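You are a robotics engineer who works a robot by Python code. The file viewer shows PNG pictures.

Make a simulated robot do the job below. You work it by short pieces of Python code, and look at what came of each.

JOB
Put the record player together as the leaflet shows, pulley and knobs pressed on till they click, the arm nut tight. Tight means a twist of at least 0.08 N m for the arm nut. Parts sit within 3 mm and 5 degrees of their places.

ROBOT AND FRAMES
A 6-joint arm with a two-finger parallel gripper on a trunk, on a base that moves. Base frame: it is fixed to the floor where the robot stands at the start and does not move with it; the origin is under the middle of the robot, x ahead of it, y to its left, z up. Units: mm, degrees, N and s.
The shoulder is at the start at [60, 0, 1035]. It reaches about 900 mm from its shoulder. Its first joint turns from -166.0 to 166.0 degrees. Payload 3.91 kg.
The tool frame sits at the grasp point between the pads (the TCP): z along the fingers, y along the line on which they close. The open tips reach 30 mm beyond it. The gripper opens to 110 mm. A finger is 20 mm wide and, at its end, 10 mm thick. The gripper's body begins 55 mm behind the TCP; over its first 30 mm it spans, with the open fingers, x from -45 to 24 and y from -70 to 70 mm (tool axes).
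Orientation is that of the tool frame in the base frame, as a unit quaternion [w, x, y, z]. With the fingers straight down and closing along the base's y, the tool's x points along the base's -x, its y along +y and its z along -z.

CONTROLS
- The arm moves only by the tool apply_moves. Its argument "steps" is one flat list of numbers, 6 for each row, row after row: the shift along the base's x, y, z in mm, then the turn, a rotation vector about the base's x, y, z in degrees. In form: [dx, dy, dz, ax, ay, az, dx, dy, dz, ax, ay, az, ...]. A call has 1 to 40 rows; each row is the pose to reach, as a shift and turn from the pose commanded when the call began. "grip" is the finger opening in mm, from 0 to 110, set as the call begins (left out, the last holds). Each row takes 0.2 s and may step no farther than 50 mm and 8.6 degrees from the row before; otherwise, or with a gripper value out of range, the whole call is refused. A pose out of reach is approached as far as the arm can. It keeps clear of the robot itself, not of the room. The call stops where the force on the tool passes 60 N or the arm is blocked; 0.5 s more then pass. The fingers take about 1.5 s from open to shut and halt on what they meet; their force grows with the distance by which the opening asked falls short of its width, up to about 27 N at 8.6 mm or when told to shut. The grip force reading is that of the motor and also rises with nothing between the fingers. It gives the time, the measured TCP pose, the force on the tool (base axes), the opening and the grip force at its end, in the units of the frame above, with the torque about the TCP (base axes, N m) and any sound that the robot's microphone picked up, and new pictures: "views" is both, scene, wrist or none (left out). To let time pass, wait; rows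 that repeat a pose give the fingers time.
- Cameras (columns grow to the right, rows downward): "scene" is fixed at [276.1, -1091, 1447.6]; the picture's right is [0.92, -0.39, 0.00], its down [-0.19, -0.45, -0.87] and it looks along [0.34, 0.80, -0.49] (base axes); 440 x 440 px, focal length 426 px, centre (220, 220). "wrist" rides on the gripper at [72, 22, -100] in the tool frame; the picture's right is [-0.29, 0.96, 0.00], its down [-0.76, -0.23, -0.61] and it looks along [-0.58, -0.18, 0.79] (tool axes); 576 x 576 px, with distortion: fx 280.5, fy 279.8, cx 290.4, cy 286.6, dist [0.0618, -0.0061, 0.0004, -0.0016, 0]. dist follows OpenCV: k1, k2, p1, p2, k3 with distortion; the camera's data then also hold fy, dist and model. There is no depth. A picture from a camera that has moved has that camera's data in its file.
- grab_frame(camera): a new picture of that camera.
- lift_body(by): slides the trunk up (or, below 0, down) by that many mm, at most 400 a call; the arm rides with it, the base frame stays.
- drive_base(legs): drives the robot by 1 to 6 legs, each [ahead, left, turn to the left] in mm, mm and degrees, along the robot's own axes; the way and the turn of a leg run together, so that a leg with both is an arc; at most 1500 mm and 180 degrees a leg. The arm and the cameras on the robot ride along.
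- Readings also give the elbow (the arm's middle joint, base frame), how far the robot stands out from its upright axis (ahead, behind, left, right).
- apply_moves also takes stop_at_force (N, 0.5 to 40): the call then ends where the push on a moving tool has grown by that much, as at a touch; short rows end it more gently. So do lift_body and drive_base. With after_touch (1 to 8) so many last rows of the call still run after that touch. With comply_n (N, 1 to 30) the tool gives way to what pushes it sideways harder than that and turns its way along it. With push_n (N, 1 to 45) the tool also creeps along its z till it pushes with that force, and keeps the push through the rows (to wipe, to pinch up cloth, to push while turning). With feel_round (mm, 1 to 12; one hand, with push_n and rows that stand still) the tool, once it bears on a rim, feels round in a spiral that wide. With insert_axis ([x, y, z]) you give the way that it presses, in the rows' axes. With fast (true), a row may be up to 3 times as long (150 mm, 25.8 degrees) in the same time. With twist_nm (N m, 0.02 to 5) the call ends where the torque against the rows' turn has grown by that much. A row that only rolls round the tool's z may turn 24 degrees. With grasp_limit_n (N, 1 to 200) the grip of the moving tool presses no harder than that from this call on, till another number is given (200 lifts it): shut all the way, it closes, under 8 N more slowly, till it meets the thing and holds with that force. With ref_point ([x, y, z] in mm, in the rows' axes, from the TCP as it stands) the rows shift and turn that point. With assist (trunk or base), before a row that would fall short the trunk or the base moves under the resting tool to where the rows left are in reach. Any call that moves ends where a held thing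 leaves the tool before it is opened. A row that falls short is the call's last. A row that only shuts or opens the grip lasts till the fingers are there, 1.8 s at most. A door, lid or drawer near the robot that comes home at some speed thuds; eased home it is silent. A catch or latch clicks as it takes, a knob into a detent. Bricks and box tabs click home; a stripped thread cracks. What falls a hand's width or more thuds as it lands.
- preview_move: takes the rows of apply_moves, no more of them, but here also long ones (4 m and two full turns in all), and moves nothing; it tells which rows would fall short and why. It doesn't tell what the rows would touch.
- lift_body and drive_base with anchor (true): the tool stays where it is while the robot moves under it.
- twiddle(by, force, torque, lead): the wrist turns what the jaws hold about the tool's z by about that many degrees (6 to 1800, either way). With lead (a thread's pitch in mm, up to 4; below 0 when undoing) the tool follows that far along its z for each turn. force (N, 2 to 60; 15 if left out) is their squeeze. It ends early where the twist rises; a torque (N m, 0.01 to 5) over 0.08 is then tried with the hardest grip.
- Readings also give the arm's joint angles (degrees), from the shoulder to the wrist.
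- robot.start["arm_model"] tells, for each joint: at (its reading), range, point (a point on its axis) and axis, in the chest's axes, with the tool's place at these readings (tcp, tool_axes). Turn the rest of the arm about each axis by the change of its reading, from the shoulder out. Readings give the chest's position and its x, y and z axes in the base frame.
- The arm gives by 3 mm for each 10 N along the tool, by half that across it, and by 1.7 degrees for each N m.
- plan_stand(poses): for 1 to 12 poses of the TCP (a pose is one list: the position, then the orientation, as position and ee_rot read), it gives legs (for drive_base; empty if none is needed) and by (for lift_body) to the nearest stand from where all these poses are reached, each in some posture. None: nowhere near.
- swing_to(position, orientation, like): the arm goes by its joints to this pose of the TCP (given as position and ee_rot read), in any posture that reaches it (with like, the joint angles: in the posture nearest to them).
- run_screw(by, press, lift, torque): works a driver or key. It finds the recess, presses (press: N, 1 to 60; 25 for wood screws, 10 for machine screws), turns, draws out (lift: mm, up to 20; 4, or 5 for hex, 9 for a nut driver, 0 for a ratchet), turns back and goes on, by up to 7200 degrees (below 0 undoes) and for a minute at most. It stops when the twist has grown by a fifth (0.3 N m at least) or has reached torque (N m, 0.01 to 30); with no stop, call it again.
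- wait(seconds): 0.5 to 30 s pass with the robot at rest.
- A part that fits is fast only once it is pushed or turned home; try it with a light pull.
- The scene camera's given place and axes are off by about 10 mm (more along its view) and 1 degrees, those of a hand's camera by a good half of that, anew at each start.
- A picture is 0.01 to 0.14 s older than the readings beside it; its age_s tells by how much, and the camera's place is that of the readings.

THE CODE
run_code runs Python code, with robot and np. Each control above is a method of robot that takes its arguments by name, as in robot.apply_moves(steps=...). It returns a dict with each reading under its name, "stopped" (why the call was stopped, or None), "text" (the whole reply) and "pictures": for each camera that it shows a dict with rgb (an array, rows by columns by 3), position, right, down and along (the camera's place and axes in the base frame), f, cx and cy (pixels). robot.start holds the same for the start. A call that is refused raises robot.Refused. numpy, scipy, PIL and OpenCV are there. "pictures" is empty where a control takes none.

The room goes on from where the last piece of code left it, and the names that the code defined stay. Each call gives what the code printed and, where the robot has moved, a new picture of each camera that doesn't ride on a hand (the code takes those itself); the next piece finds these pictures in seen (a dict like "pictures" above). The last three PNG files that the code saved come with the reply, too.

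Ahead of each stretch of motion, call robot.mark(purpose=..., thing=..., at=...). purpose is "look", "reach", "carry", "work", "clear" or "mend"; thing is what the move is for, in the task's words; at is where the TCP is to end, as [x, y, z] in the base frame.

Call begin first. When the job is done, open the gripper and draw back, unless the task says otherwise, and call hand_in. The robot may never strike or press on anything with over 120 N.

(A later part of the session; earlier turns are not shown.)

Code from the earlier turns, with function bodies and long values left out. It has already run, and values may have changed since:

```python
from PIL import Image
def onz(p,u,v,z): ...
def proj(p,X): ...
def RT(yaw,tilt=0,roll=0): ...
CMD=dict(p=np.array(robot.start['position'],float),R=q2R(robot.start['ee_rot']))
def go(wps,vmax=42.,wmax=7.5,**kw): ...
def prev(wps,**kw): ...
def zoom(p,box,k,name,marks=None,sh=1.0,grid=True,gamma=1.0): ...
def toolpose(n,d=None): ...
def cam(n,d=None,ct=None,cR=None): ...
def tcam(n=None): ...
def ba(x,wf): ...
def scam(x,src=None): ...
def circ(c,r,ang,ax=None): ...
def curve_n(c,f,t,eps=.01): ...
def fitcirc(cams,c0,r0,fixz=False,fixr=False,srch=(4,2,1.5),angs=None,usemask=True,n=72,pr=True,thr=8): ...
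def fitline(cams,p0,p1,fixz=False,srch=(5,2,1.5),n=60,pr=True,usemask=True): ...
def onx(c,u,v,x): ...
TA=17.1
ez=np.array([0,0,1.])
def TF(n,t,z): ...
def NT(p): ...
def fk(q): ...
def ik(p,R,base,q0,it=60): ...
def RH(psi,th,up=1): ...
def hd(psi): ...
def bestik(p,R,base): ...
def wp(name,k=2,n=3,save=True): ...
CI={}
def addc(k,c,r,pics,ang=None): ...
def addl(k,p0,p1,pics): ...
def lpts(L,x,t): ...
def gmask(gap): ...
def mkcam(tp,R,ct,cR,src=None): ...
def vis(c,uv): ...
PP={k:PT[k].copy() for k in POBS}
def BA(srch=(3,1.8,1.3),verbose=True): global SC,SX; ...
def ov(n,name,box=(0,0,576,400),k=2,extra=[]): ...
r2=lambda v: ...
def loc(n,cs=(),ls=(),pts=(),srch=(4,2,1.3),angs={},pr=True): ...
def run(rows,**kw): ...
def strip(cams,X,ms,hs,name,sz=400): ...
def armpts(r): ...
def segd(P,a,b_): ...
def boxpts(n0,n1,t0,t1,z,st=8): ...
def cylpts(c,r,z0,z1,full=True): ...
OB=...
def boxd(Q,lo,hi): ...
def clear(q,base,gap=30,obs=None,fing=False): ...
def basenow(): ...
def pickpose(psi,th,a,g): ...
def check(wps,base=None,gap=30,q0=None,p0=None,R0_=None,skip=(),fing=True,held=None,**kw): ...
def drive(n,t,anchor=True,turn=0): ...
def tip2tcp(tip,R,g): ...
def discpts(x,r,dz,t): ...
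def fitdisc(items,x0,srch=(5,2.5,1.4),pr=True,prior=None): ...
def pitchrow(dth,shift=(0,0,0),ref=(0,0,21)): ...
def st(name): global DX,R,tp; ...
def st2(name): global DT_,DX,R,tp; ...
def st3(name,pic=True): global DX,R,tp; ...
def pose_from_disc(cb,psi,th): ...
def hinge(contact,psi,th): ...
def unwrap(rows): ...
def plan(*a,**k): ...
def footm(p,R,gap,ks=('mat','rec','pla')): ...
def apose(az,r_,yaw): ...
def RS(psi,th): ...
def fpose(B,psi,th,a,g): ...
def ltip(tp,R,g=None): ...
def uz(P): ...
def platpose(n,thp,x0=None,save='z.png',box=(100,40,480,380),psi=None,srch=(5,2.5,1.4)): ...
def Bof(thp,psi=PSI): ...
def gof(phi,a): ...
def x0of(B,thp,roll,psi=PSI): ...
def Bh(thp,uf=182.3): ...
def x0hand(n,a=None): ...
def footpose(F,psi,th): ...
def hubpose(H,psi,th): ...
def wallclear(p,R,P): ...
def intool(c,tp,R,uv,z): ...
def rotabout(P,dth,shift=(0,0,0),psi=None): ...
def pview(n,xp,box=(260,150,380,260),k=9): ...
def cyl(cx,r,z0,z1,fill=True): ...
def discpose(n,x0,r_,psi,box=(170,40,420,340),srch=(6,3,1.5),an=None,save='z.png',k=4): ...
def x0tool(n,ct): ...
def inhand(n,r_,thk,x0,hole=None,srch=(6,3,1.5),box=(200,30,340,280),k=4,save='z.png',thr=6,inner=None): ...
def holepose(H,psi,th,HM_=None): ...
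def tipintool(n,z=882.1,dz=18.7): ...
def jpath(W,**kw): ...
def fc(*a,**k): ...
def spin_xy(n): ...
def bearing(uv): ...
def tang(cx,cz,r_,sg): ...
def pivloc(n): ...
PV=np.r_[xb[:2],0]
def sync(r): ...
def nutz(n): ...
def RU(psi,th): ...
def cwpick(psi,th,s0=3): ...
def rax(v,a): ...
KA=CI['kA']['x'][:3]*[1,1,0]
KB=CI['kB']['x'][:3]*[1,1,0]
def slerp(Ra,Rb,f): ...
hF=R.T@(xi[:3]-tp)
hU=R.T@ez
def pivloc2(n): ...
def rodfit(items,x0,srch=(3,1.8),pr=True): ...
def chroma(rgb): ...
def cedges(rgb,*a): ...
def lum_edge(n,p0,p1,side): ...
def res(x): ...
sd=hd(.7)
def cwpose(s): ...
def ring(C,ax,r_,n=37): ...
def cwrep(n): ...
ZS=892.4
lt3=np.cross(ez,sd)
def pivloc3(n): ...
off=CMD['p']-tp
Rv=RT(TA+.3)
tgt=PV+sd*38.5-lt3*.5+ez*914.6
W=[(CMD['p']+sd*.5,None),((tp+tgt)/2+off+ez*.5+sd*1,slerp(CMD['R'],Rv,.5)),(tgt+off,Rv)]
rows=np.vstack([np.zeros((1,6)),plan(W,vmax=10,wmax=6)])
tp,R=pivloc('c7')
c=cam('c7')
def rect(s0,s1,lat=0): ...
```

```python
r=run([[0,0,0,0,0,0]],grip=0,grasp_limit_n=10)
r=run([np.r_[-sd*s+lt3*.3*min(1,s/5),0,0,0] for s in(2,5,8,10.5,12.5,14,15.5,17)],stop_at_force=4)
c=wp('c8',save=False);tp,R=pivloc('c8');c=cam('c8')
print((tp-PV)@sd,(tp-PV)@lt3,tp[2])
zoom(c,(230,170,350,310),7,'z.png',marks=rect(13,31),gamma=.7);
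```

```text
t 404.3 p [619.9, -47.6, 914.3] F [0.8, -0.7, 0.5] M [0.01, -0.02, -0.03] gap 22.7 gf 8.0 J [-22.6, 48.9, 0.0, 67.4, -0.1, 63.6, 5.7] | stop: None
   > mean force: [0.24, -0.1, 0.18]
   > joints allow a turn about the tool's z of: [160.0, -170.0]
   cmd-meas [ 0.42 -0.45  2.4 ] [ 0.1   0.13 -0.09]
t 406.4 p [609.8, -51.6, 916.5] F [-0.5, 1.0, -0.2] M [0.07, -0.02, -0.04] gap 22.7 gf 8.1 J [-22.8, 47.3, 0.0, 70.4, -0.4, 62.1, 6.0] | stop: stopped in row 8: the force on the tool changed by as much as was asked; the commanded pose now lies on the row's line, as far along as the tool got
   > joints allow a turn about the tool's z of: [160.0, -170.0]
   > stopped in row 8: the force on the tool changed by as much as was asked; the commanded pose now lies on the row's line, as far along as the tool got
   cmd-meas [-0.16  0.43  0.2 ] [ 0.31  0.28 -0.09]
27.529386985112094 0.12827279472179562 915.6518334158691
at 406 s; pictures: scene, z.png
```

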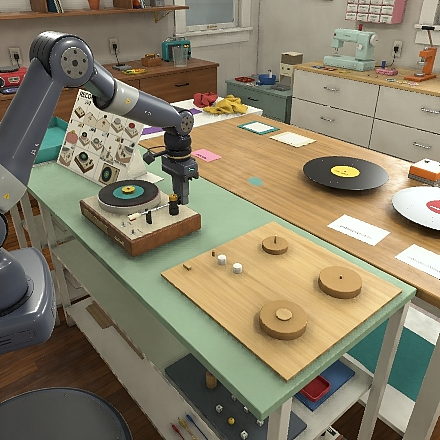

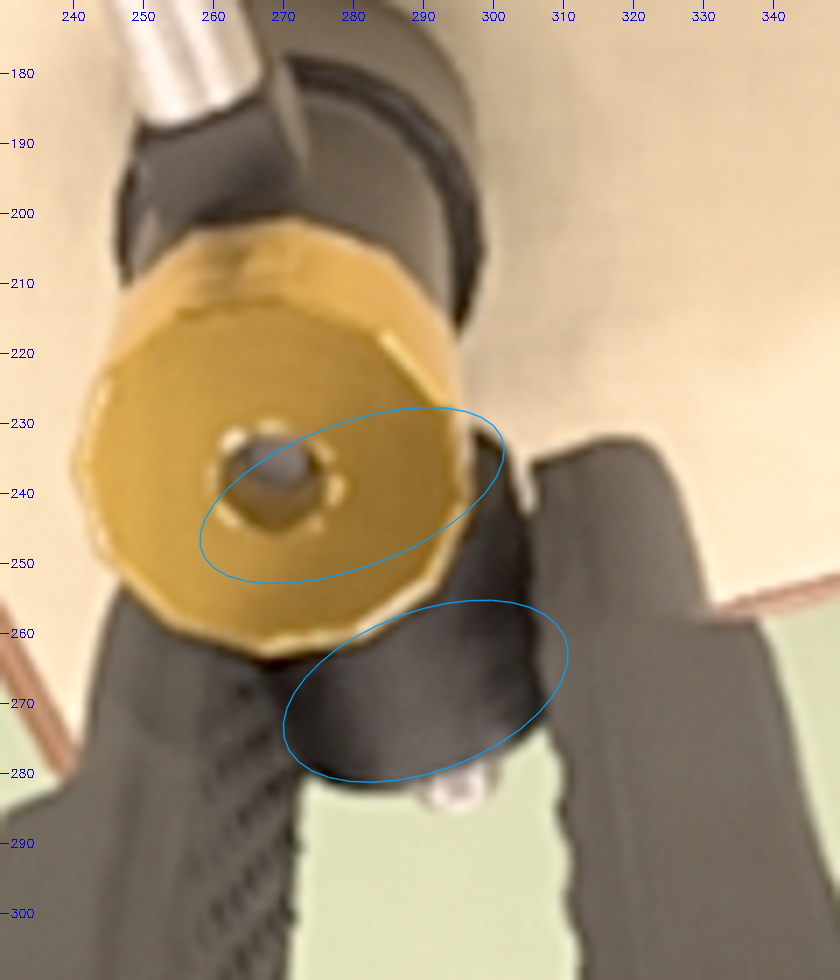

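```python
robot.mark(purpose='clear',thing='counterweight',at=[float(x) for x in tp+ez*45])
r=run([[0,0,0,0,0,0],[0,0,0,0,0,0],np.r_[sd*.5+ez*12,0,0,0],np.r_[sd*1+ez*42,0,0,0]],grip=32,grasp_limit_n=200)
c=wp('c9',save=False);tp,R=pivloc('c9');c=cam('c9')
zoom(c,(230,140,350,280),7,'z2.png',marks=rect(14,32),gamma=.7)
OB['tonearm']=np.vstack([OB['tonearm'],np.vstack([ring(PV+ez*ZS+sd*s,sd,11.7) for s in(14,23,32)])])
RK=RT(77)
W=[(TF(556,-300,950),RT(35)),(KA+TF(2,15,890),RK),(KA+ez*868,RK)]
check(W,gap=32)
robot.mark(purpose='reach',thing='knob (VOLUME)',at=[float(x) for x in KA+ez*841.5])
r=go(W)
c=wp('k1');tp,R=toolpose('k1');c=cam('k1')
xk=fc([c],KA+ez*825.3,10.5,fixz=True,srch=(5,3,1.5));print(R.T@(xk[:3]-tp))
zoom(c,(230,170,350,290),8,'z.png',marks=[proj(c,circ(xk[:3],xk[3],np.arange(0,361,5))),proj(c,circ(np.r_[xk[:2],808.4],11.5,np.arange(0,361,5)))]);
```

```text
t 407.9 p [607.4, -51.2, 957.7] F [1.1, 0.4, -0.3] M [0.02, 0.0, -0.01] gap 31.8 gf 0.1 J [-22.9, 43.7, 0.0, 68.5, -0.4, 67.6, 6.0] | stop: None
   > joints allow a turn about the tool's z of: [160.0, -170.0]
   cmd-meas [3.19 0.34 1.  ] [ 0.19  0.26 -0.09]
10 rows, ik err 0.0, max dq 10 end q [  1.  51.  74.   0.  55. -78.] {'pivot': (21.5, 'fing', 0), 'table': (37.7, 'fing', 9), 'board': (29.6, 'fing', 9), 'knobs': (12.6, 'fing', 9), 'tonearm': (12.6, 'fing', 1), 'vstand': (23.6, 'fing', 9)}
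t 410.6 p [642.5, -271.2, 866.7] F [0.6, 1.0, 0.3] M [-0.03, -0.02, -0.01] gap 31.8 gf 0.1 J [1.6, 50.7, 0.0, 74.2, 0.1, 55.1, -78.2] | stop: None
   > joints allow a turn about the tool's z of: [250.0, -90.0]
   cmd-meas [-0.49  2.03  1.3 ] [-0.18 -0.14  0.07]
c [641.87, -269.06, 825.3] dia 20.87 med 0.09 [69]
[-2.2   0.15 40.7 ]
at 411 s; pictures: scene, z2.png, k1.png, z.png
```

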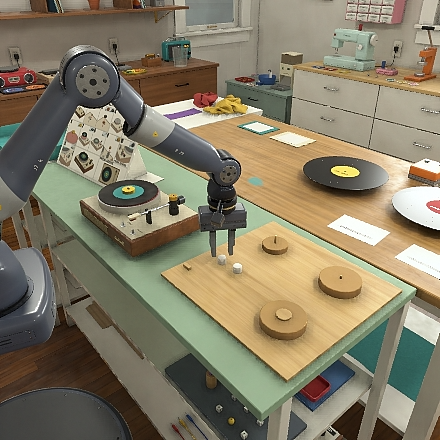

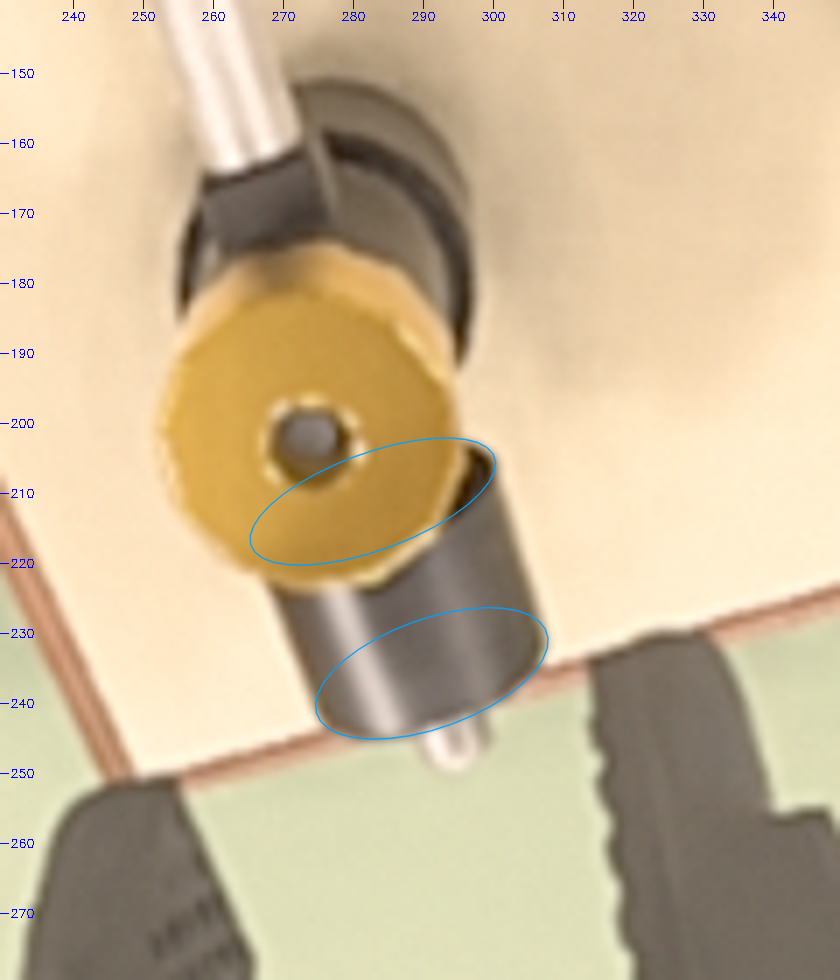

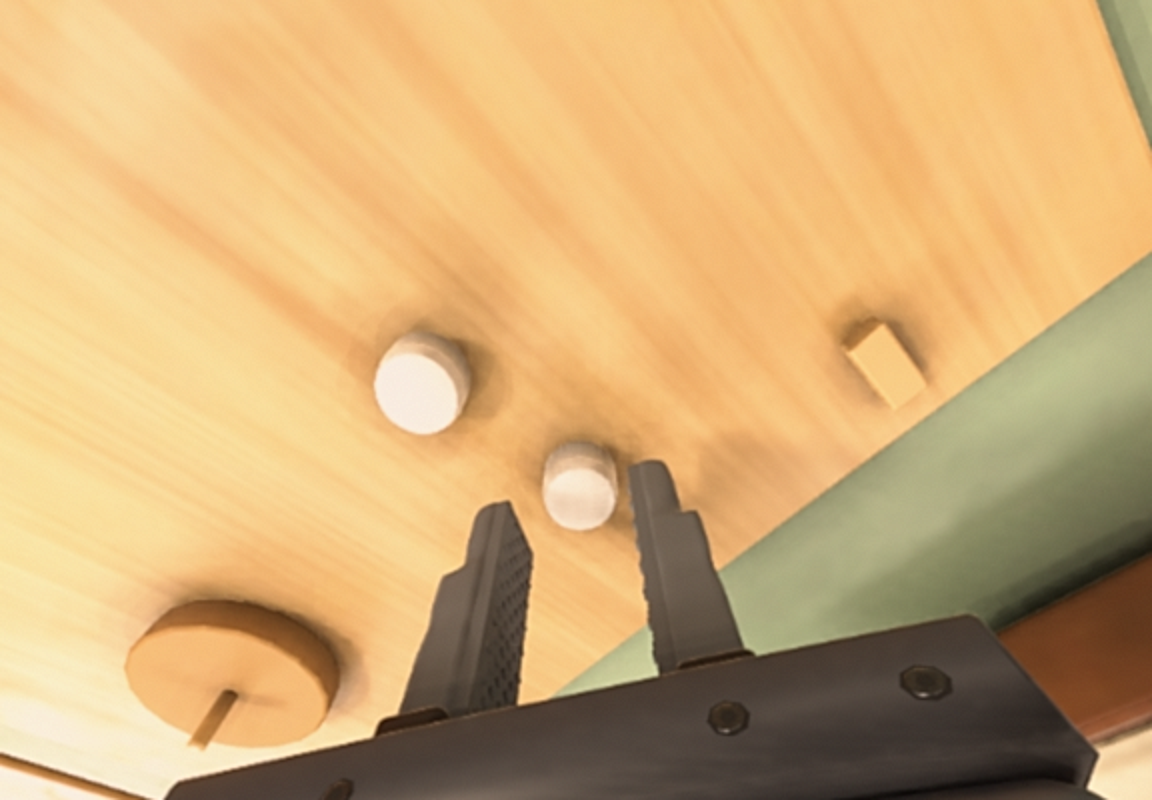

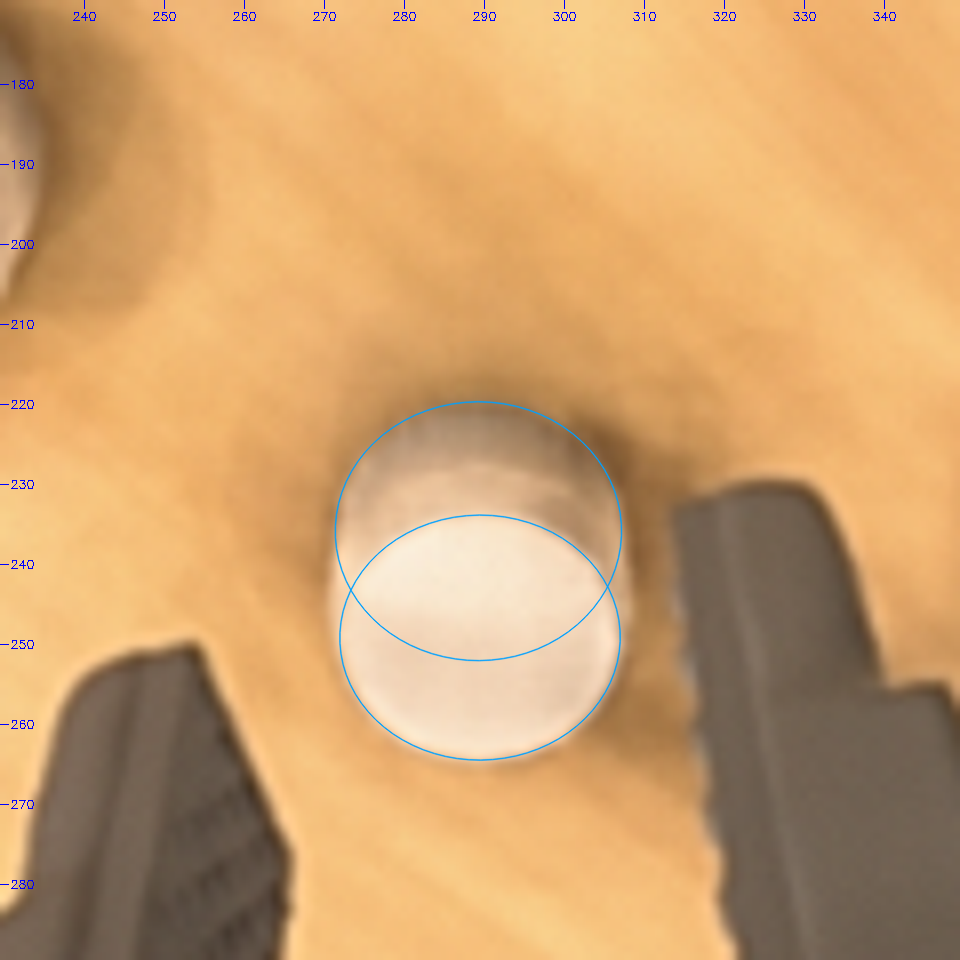

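```python
def pickknob(nm,xk,tp):
    d=xk[:3]*[1,1,0]+ez*841.6-tp;d[:2]*=.8
    r=run([np.r_[d*[k,k,0]+ez*d[2]*j,0,0,0] for k,j in[(.6,.22),(1,.55),(1,.85),(1,1)]],stop_at_force=4)
    c=wp(nm+'a',save=False);tp,R=toolpose(nm+'a');c=cam(nm+'a')
    xk=fc([c],xk[:3],10.45,fixz=True,fixr=True,srch=(5,3,1.5));e=R.T@(xk[:3]-tp);print(e,tp)
    if abs(e[0])>1.3 or tp[2]<840.6: r=run([np.r_[R@[e[0]*.8,e[1]*.8,0]+ez*max(0,841.3-tp[2]),0,0,0]])
    r=run([[0,0,0,0,0,0]],grip=0)
    c=wp(nm,save=False);tp,R=toolpose(nm);c=cam(nm)
    xk=fc([c],xk[:3],10.45,fixz=True,fixr=True,srch=(5,3,1.5));hK=R.T@(xk[:3]-tp);print('in hand',hK,tp)
    zoom(c,(240,200,340,310),8,'z.png',marks=[proj(c,circ(xk[:3],xk[3],np.arange(0,361,5))),proj(c,circ(np.r_[xk[:2],808.4],11.5,np.arange(0,361,5)))])
    return hK
hK=pickknob('k2',xk,tp)
ims=[]
for n in('a9','A','B','t7','n10'):
    cc=cam(n)
    for k in('k1','k2'):
        uv=proj(cc,PP[k])[0]
        if 22<uv[0]<554 and 22<uv[1]<380: ims.append(zoom(cc,(uv[0]-22,uv[1]-22,uv[0]+22,uv[1]+22),7,None,marks=[uv],gamma=1.3)[:300,:300]);print(n,k)
Image.fromarray(np.hstack(ims[:5])).save('z2.png');print(PP['k1'],PP['k2'])
```

```text
t 412.4 p [641.5, -269.1, 841.6] F [-0.3, 0.7, -0.3] M [-0.01, 0.02, 0.0] gap 31.8 gf 0.1 J [1.4, 53.2, 0.0, 74.5, 0.1, 52.2, -77.8] | stop: None
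   > joints allow a turn about the tool's z of: [250.0, -90.0]
   cmd-meas [0.72 1.76 2.01] [-0.    0.    0.24]
c [641.59, -269.42, 825.3] dia 20.90 med 0.18 [65]
[-0.26  0.06 16.52] [ 641.61 -269.71  841.82]
t 415.5 p [641.8, -270.1, 841.1] F [0.4, -0.2, -0.1] M [-0.03, -0.03, -0.01] gap 21.2 gf 27.5 J [1.4, 53.1, 0.0, 74.6, 0.0, 52.3, -77.8] | stop: None
   > mean force: [0.23, 0.11, 0.08]
   > joints allow a turn about the tool's z of: [250.0, -90.0]
   cmd-meas [0.42 2.76 2.51] [-0.09 -0.07  0.24]
c [641.56, -270.03, 825.3] dia 20.90 med 0.19 [28]
in hand [-0.25 -0.03 16.51] [ 641.51 -270.29  841.81]
a9 k1
A k1
A k2
B k2
[434.46 -71.94 859.3 ] [ 450.68 -122.39  859.56]
at 418 s; pictures: scene, z.png, z2.png
```

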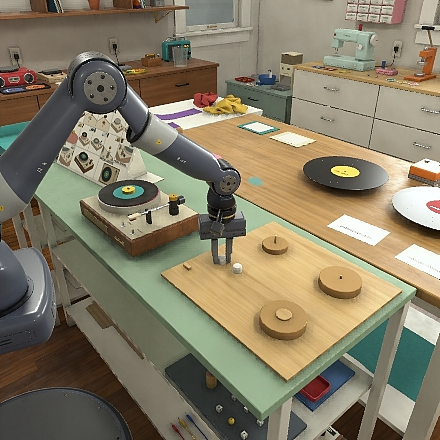

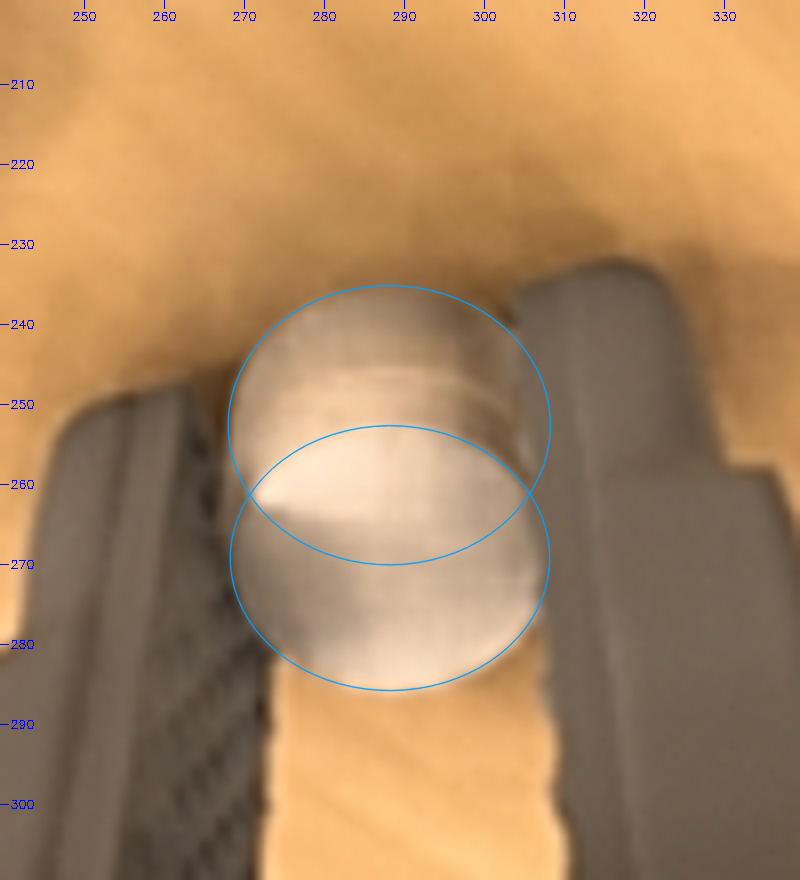

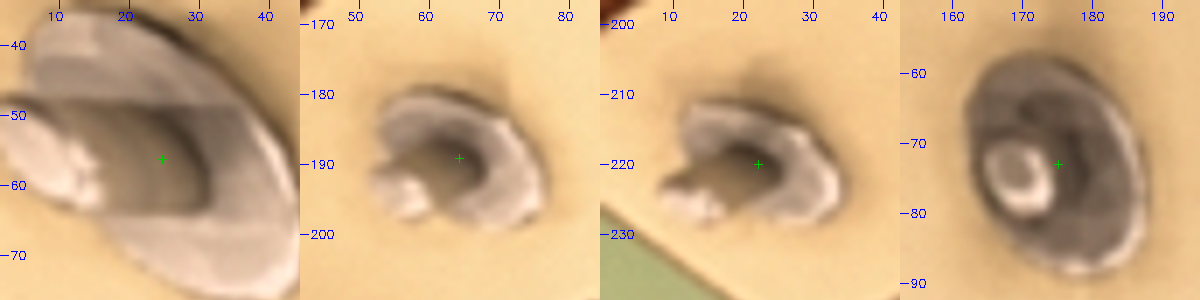

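```python
K1=PP['k1']*[1,1,0];K2=PP['k2']*[1,1,0]
robot.mark(purpose='carry',thing='knob (VOLUME)',at=[float(x) for x in K2+ez*894])
OB['knobs']=cyl(KB,11.5,808.4,825.4)
W=[(CMD['p']+ez*30,None),(TF(490,-385,915),None),(TF(410,-290,940),None),(K2+TF(-1,-4,928),RK)]
check(W,gap=22,vmax=36,held=(np.array([0,0,25.]),np.array([0,0,1.]),11.5,8.5));prev(W,vmax=36)
r=go(W,vmax=36)
c=wp('k3');tp,R=toolpose('k3');c=cam('k3');print(tp-CMD['p'])
zoom(c,(230,150,400,320),6,'z.png',marks=[proj(c,circ(K2+ez*859.4,8,np.arange(0,361,10))),proj(c,K2+ez*872)],gamma=1.2);
```

```text
9 rows, ik err 0.0, max dq 5 end q [-22.  25. 107.   0.  48. -55.] {'plinth': (37.0, 'held', 8), 'shafts': (19.5, 'held', 8), 'table': (27.5, 'held', 0), 'board': (19.4, 'held', 0), 'knobs': (25.4, 'fing', 0), 'tonearm': (6.3, 'held', 8), 'vstand': (19.8, 'fing', 0)}
every row is in reach
t 420.2 p [447.9, -125.9, 927.7] F [0.8, -0.2, 0.4] M [-0.01, 0.03, 0.0] gap 21.2 gf 27.1 J [-21.8, 24.4, 0.0, 107.2, 0.1, 48.4, -54.6] | stop: None
   > joints allow a turn about the tool's z of: [220.0, -110.0]
   cmd-meas [ 3.  -0.6  0.3] [-0.    0.    0.24]
[-2.44  0.4  -0.72]
at 422 s; pictures: scene, k3.png, z.png
```

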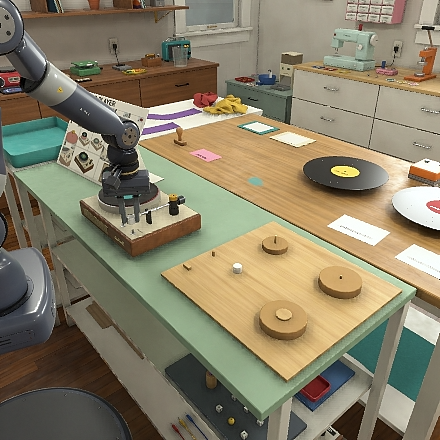

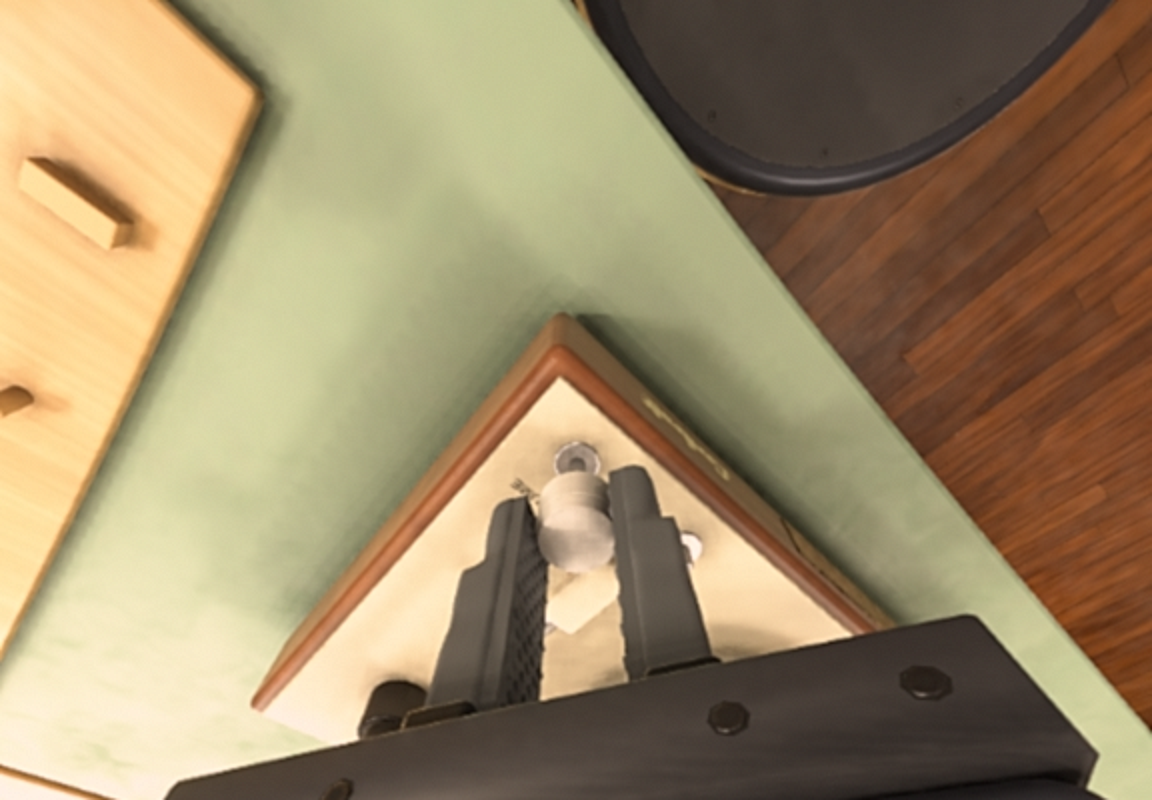

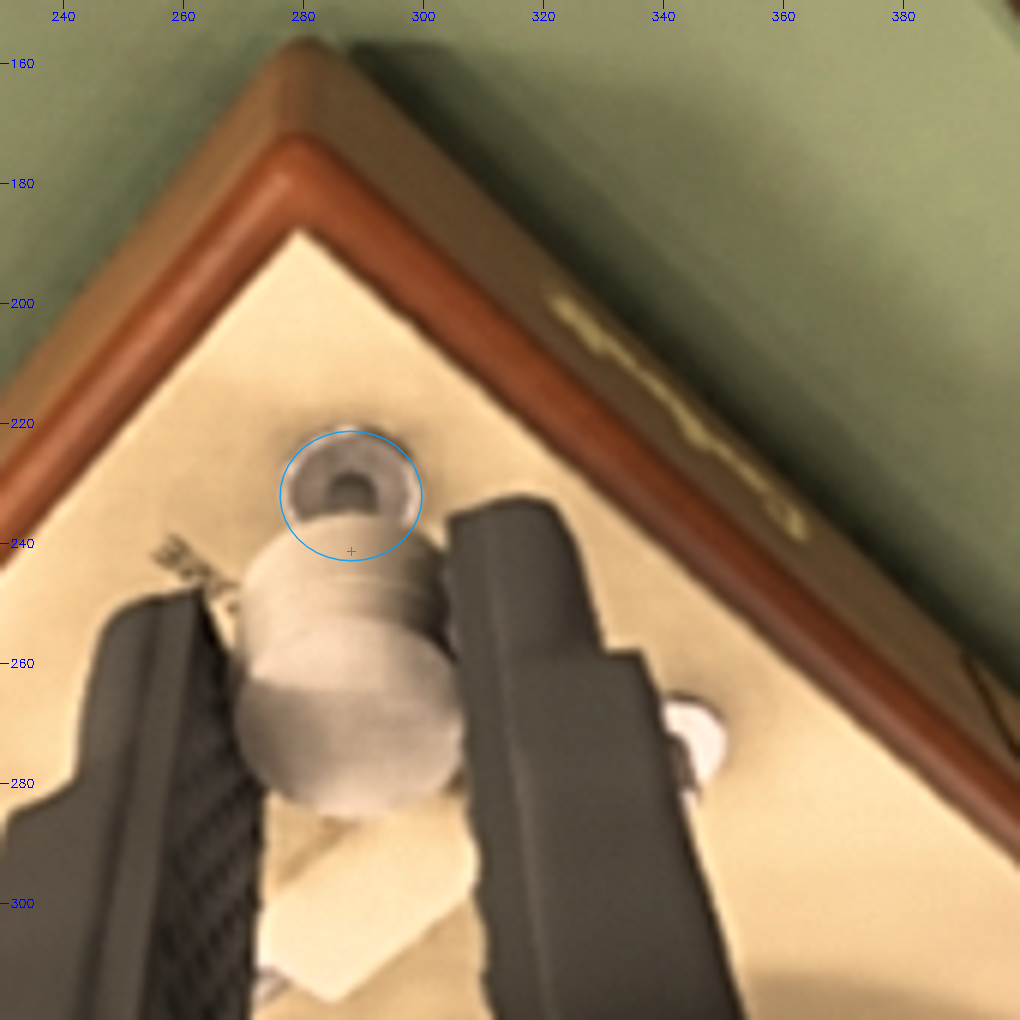

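```python
import inspect
c=wp('k4');tp,R=loc('k4',ls=('pf','pr'));c=cam('k4')
print(tp, R.T@(K2+ez*859.4-tp))
A=np.arange(0,361,5)
zoom(c,(240,180,340,310),8,'z.png',marks=[proj(c,circ(K2+ez*859.4,8,A)),proj(c,circ(K2+ez*872,3,A)),proj(c,circ(tp+R@hK,10.45,A)),proj(c,circ(tp+R@(hK+[0,0,17]),11.5,A))])
zoom(c,(240,180,340,310),8,'z2.png')
```

```text
loc k4 [0.38, -0.49, -0.06, -0.01, 0.0, -0.02] tcp [448.83, -126.59, 927.22] n [22, 40] med 0.07 true-cmd [-2.07, -0.09, -0.78]
[ 448.83 -126.59  927.22] [-4.46 -0.88 67.82]
at 424 s; pictures: k4.png, z.png, z2.png
```

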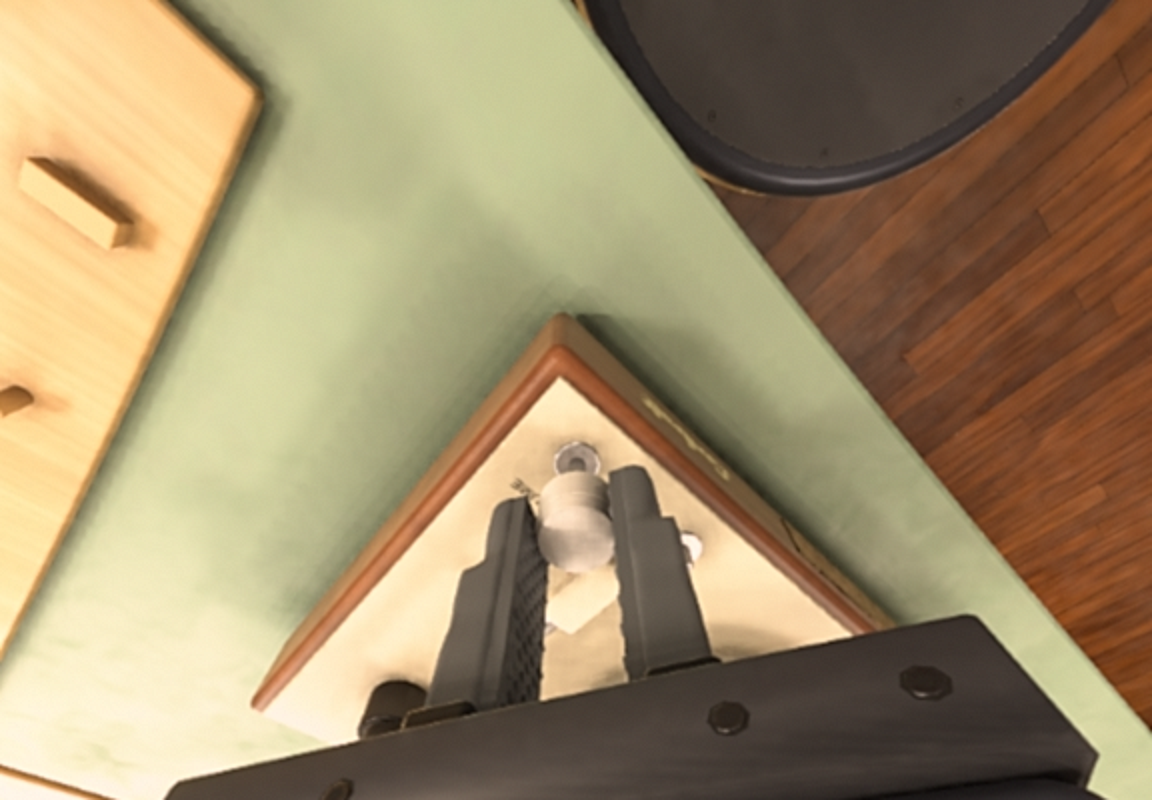

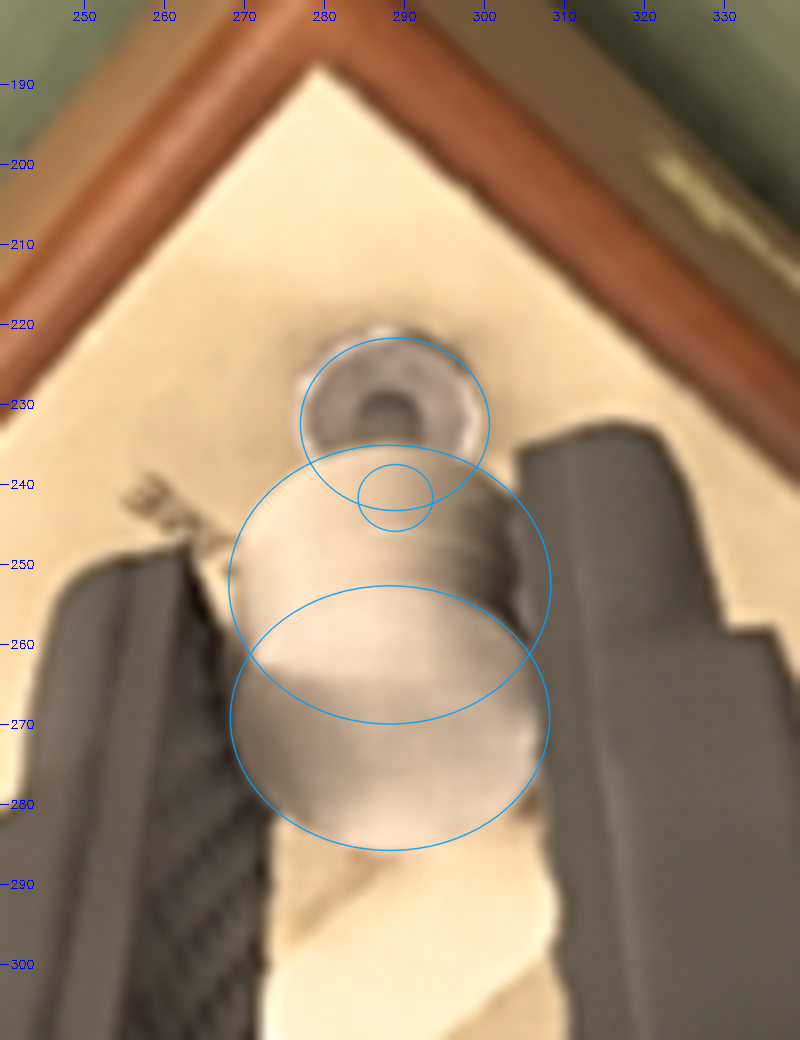

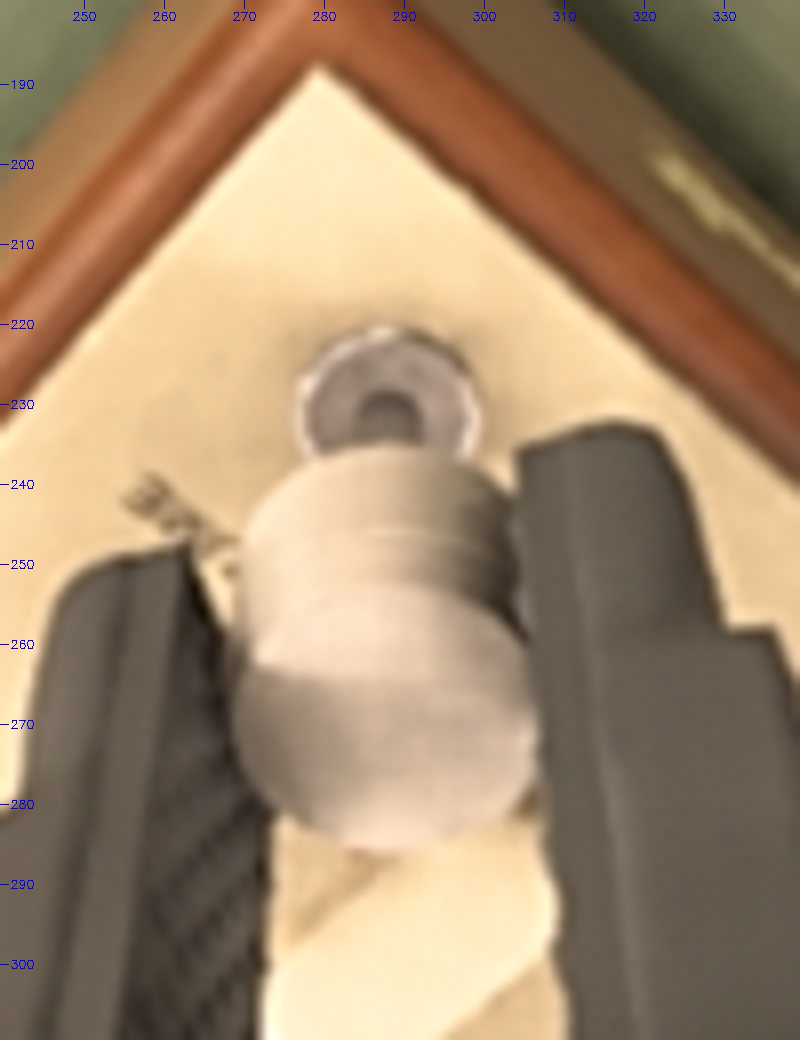

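```python
x=fc([c],K2+ez*859.4,7.6,fixz=True,srch=(3,2,1.2),angs=(150,390)) if False else None
pp=onz(c,(288,231.6),859.4) if 'onz' in globals() else None
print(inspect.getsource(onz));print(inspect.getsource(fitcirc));print(pp, R.T@(np.array(pp).ravel()-tp))
```

```text
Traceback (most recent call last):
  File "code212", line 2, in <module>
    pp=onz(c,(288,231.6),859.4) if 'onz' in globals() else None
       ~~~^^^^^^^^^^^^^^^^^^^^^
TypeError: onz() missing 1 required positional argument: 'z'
at 424 s; pictures: none, as the robot has not moved
```

```python
pp=onz(c,288,231.6,859.4);print(pp,R.T@(np.array(pp).ravel()-tp))
# disc rim
x=fc([c],K2+ez*859.4,7.9,fixz=True,srch=(3,2,1.2));print(x,R.T@(x[:3]-tp))
print(NT(K2),NT(K1))
```

```text
[ 450.73 -123.47  859.4 ] [-3.42 -1.17 67.82]
c [450.22, -121.23, 859.4] dia 17.32 med 0.17 [40]
[ 450.22 -121.23  859.4     8.66] [-5.48 -0.17 67.82]
[ 394.77 -249.49    0.  ] [ 394.1  -196.51    0.  ]
at 424 s; pictures: none, as the robot has not moved
```

```python
x1=fc([c],pp,7.6,fixz=True,srch=(2,1.5,1.2),angs=[(150,360)]);print(R.T@(x1[:3]-tp))
x2=fc([c],pp,3,fixz=True,fixr=True,srch=(2,1.5,1.2),angs=[(165,345)]);print(R.T@(x2[:3]-tp))
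zoom(c,(270,212,306,244),20,'z.png',marks=[proj(c,circ(x1[:3],x1[3],A)),proj(c,circ(x2[:3],x2[3],A))])
```

```text
c [449.98, -122.24, 859.4] dia 15.74 med 0.29 [65]
[-4.45 -0.16 67.82]
c [450.96, -122.96, 859.4] dia 6.00 med 0.06 [72]
[-3.97 -1.28 67.82]
at 424 s; pictures: z.png
```

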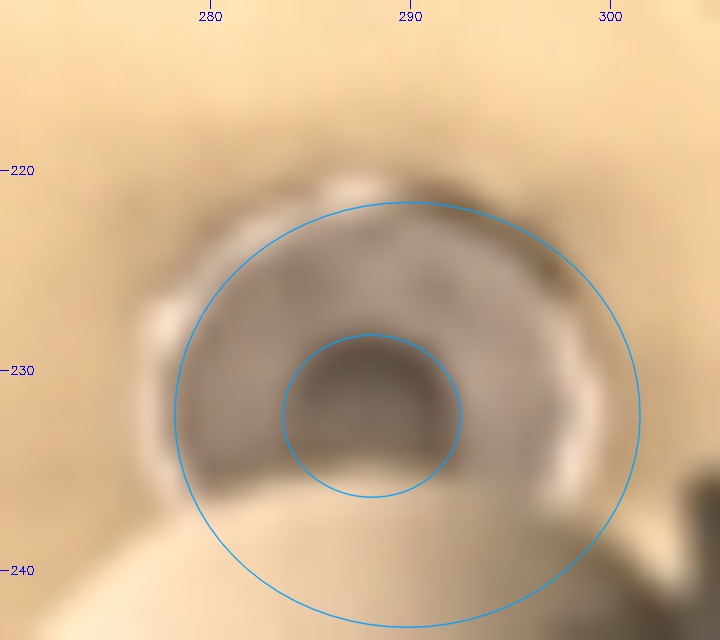

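```python
K2=np.r_[x2[:2],0]
robot.mark(purpose='carry',thing='knob (VOLUME)',at=[451,-123,894])
d=K2+ez*909.5-tp-R@np.r_[hK[:2],0];print(d);d[:2]*=.9
r=run([np.r_[d*[k,k,0]+ez*d[2]*j,0,0,0] for k,j in[(.6,.3),(1,.7),(1,1)]],stop_at_force=4)
c=wp('k5',save=False);tp,R=loc('k5',ls=('pf','pr'));c=cam('k5')
print(R.T@(K2+ez*872-tp)-hK)
zoom(c,(240,190,340,310),8,'z.png',marks=[proj(c,circ(K2+ez*859.4,7.6,A))])
```

```text
[  2.04   3.39 -17.72]
t 424.9 p [450.7, -123.5, 909.8] F [0.5, -0.1, 0.5] M [0.01, -0.02, -0.01] gap 21.2 gf 27.2 J [-22.0, 27.3, 0.0, 107.4, 0.1, 45.4, -54.5] | stop: None
   > joints allow a turn about the tool's z of: [220.0, -110.0]
   cmd-meas [2.04 0.05 0.48] [-0.02 -0.16  0.07]
loc k5 [0.15, -0.15, -0.01, -0.01, 0.01, -0.03] tcp [451.44, -124.63, 909.8] n [20, 40] med 0.11 true-cmd [-1.3, -1.18, -0.48]
[-1.27  0.77 21.29]
at 426 s; pictures: scene, z.png
```

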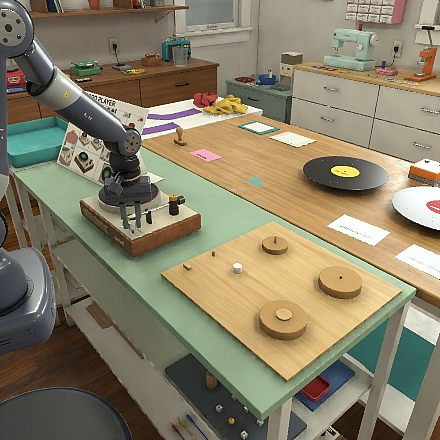

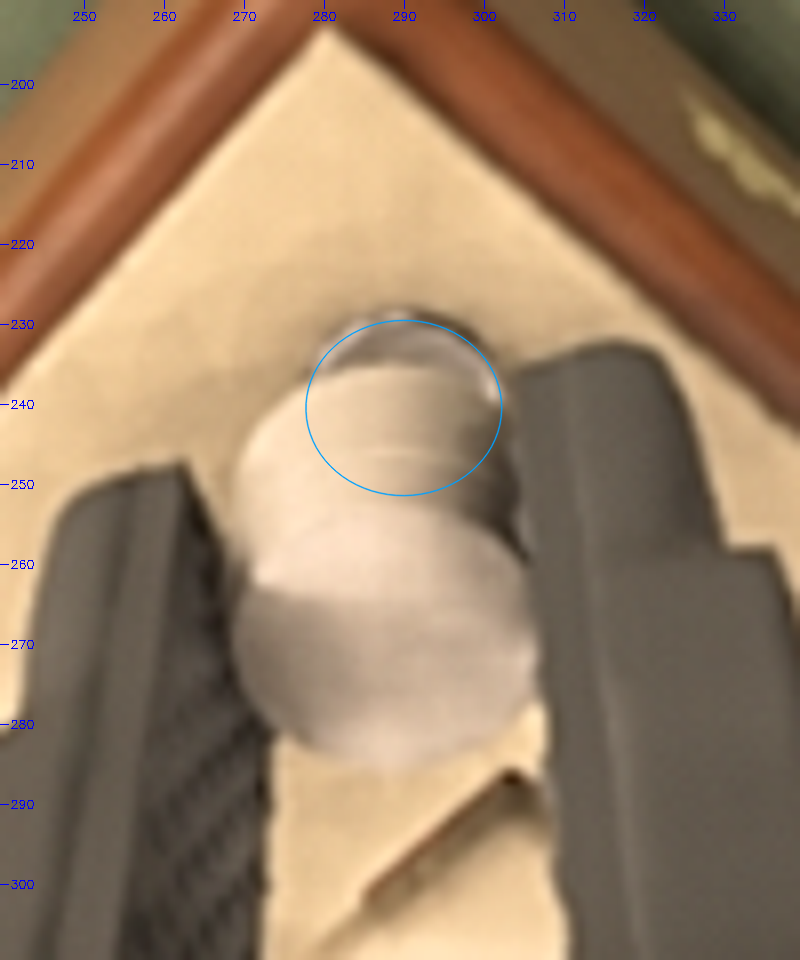

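```python
e=K2-tp-R@np.r_[hK[:2],0];e[2]=0;print(e)
r=run([np.r_[e*.85+ez*-1,0,0,0],np.r_[e*.85+ez*-2.5,0,0,0]],stop_at_force=3)
c=wp('k6',save=False);tp,R=loc('k6',ls=('pf','pr'));c=cam('k6')
print(R.T@(K2+ez*872-tp)-hK)
zoom(c,(240,190,340,310),8,'z.png',marks=[proj(c,circ(K2+ez*859.4,7.6,A))])
```

```text
[-0.57  1.43  0.  ]
t 427.0 p [450.5, -124.1, 907.1] F [-0.6, -0.1, 0.1] M [-0.02, 0.0, -0.01] gap 21.2 gf 26.9 J [-22.2, 27.6, 0.0, 107.5, 0.0, 44.8, -54.3] | stop: None
   > joints allow a turn about the tool's z of: [220.0, -110.0]
   cmd-meas [1.76 1.86 0.68] [ 0.07 -0.09  0.07]
loc k6 [0.2, 0.19, 0.09, -0.0, 0.01, -0.03] tcp [451.13, -123.45, 906.43] n [18, 40] med 0.1 true-cmd [-1.13, -1.22, -1.35]
[-0.2   0.27 17.92]
at 429 s; pictures: scene, z.png
```

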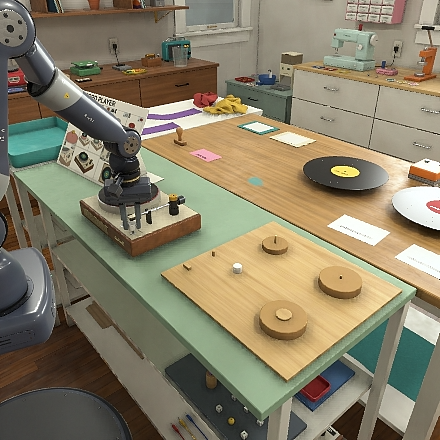

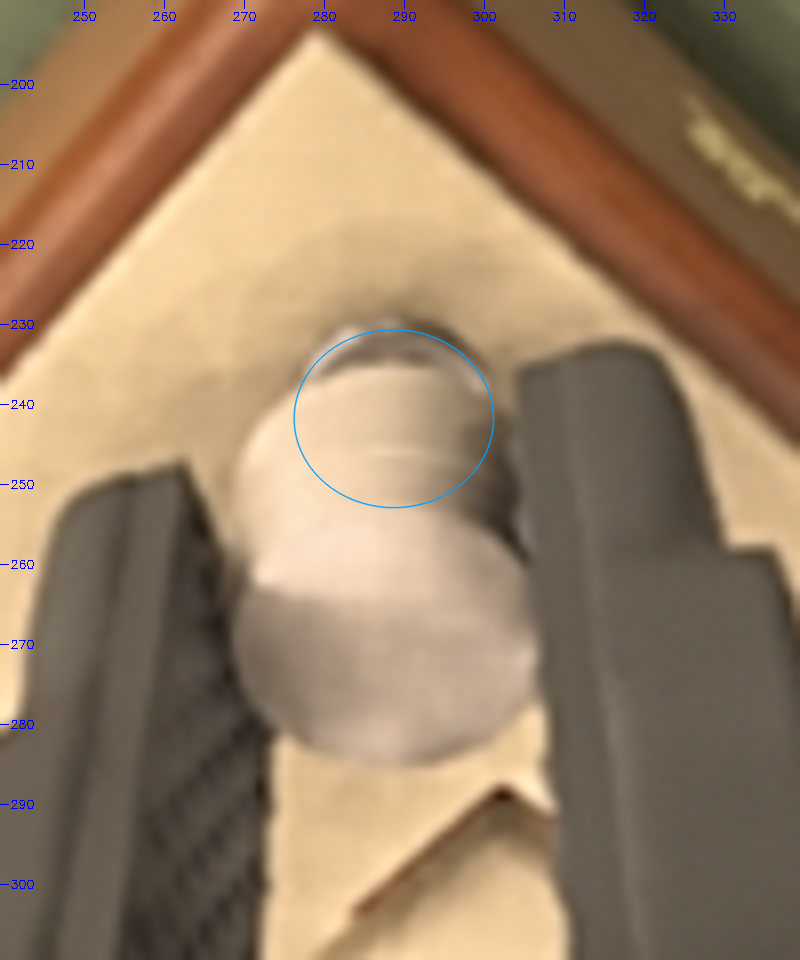

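```python
robot.mark(purpose='work',thing='knob (VOLUME): press on',at=[451,-123,893])
r=run([[0,0,-z,0,0,0] for z in (2,4,6,8,10,12,13.5)],stop_at_force=5)
c=wp('k7',save=False);tp,R=loc('k7',ls=('pf','pr'));c=cam('k7')
print(R.T@(K2+ez*872-tp)-hK)
zoom(c,(240,190,340,310),8,'z.png',marks=[proj(c,circ(K2+ez*859.4,7.6,A))])
```

```text
t 431.2 p [451.5, -122.3, 894.4] F [0.5, -1.3, 0.8] M [-0.06, -0.03, 0.01] gap 21.2 gf 27.1 J [-22.3, 29.4, 0.0, 107.9, -0.1, 42.7, -54.0] | stop: None
   > joints allow a turn about the tool's z of: [220.0, -110.0]
   cmd-meas [ 0.76  0.06 -0.12] [ 0.16 -0.02  0.24]
loc k7 [-0.48, -0.31, -0.2, -0.01, 0.01, -0.03] tcp [451.25, -123.07, 894.28] n [15, 38] med 0.12 true-cmd [-1.01, -0.83, 0.0]
[0.2  0.32 5.77]
at 432 s; pictures: scene, z.png
```

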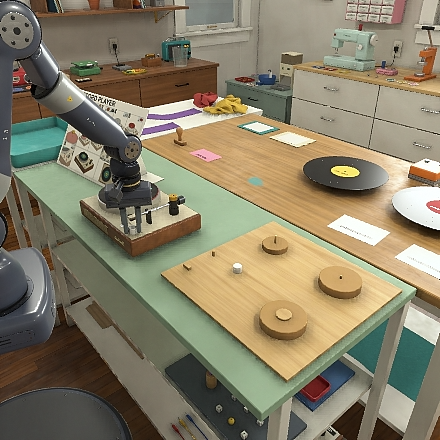

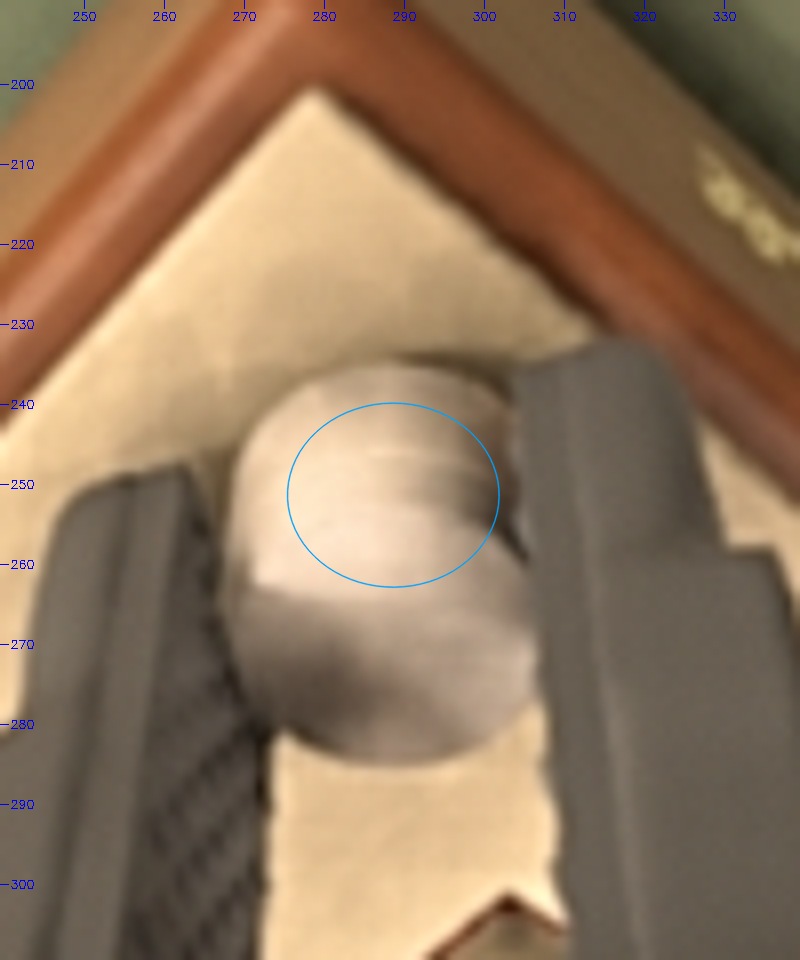

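```python
r=run([[0]*6]*5,push_n=20)
print(r['text'])
c=wp('k8',save=False);tp,R=loc('k8',ls=('pf','pr'));c=cam('k8')
zoom(c,(240,190,340,310),8,'z.png',marks=[proj(c,circ(tp+R@hK,10.45,A))])
```

```text
t 433.1 p [451.4, -123.6, 894.0] F [-2.7, -4.0, 19.6] M [-0.03, 0.06, 0.01] gap 21.2 gf 27.2 J [-22.2, 29.7, 0.0, 107.8, 0.0, 42.4, -54.2] | stop: None
   > mean force: [-2.38, -2.74, 16.14]
   > joints allow a turn about the tool's z of: [220.0, -110.0]
   > heard: snap
   cmd-meas [0. 0. 0.] [0. 0. 0.]
time_s: 433.1
position: [451.4, -123.6, 894.0]
ee_rot: [0.0, -0.622, 0.783, -0.001]
contact_force: [-2.7, -4.0, 19.6]
mean force: [-2.38, -2.74, 16.14]
moment: [-0.03, 0.06, 0.01]
finger_gap: 21.2
grip_force: 27.2
joint angles: [-22.2, 29.7, 0.0, 107.8, 0.0, 42.4, -54.2]
elbow: [261.3, -200.3, 1364.0]
joints allow a turn about the tool's z of: [220.0, -110.0]
trunk travel left (down, up): [-475.0, 115.0]
robot x, y, heading: [58.6, -263.3, 0.4]
stands out: [452.0, 296.0, 296.0, 296.0]
chest position: [59.6, -261.2, 1035.1]
chest axes: [[1.0, 0.0078, 0.0004], [-0.0078, 1.0, -0.0003], [-0.0004, 0.0003, 1.0]]
heard: snap
loc k8 [0.05, 0.26, 0.09, -0.0, 0.01, -0.04] tcp [450.91, -123.44, 893.29] n [15, 38] med 0.11 true-cmd [-0.49, 0.16, -0.71]
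at 434 s; pictures: scene, z.png
```

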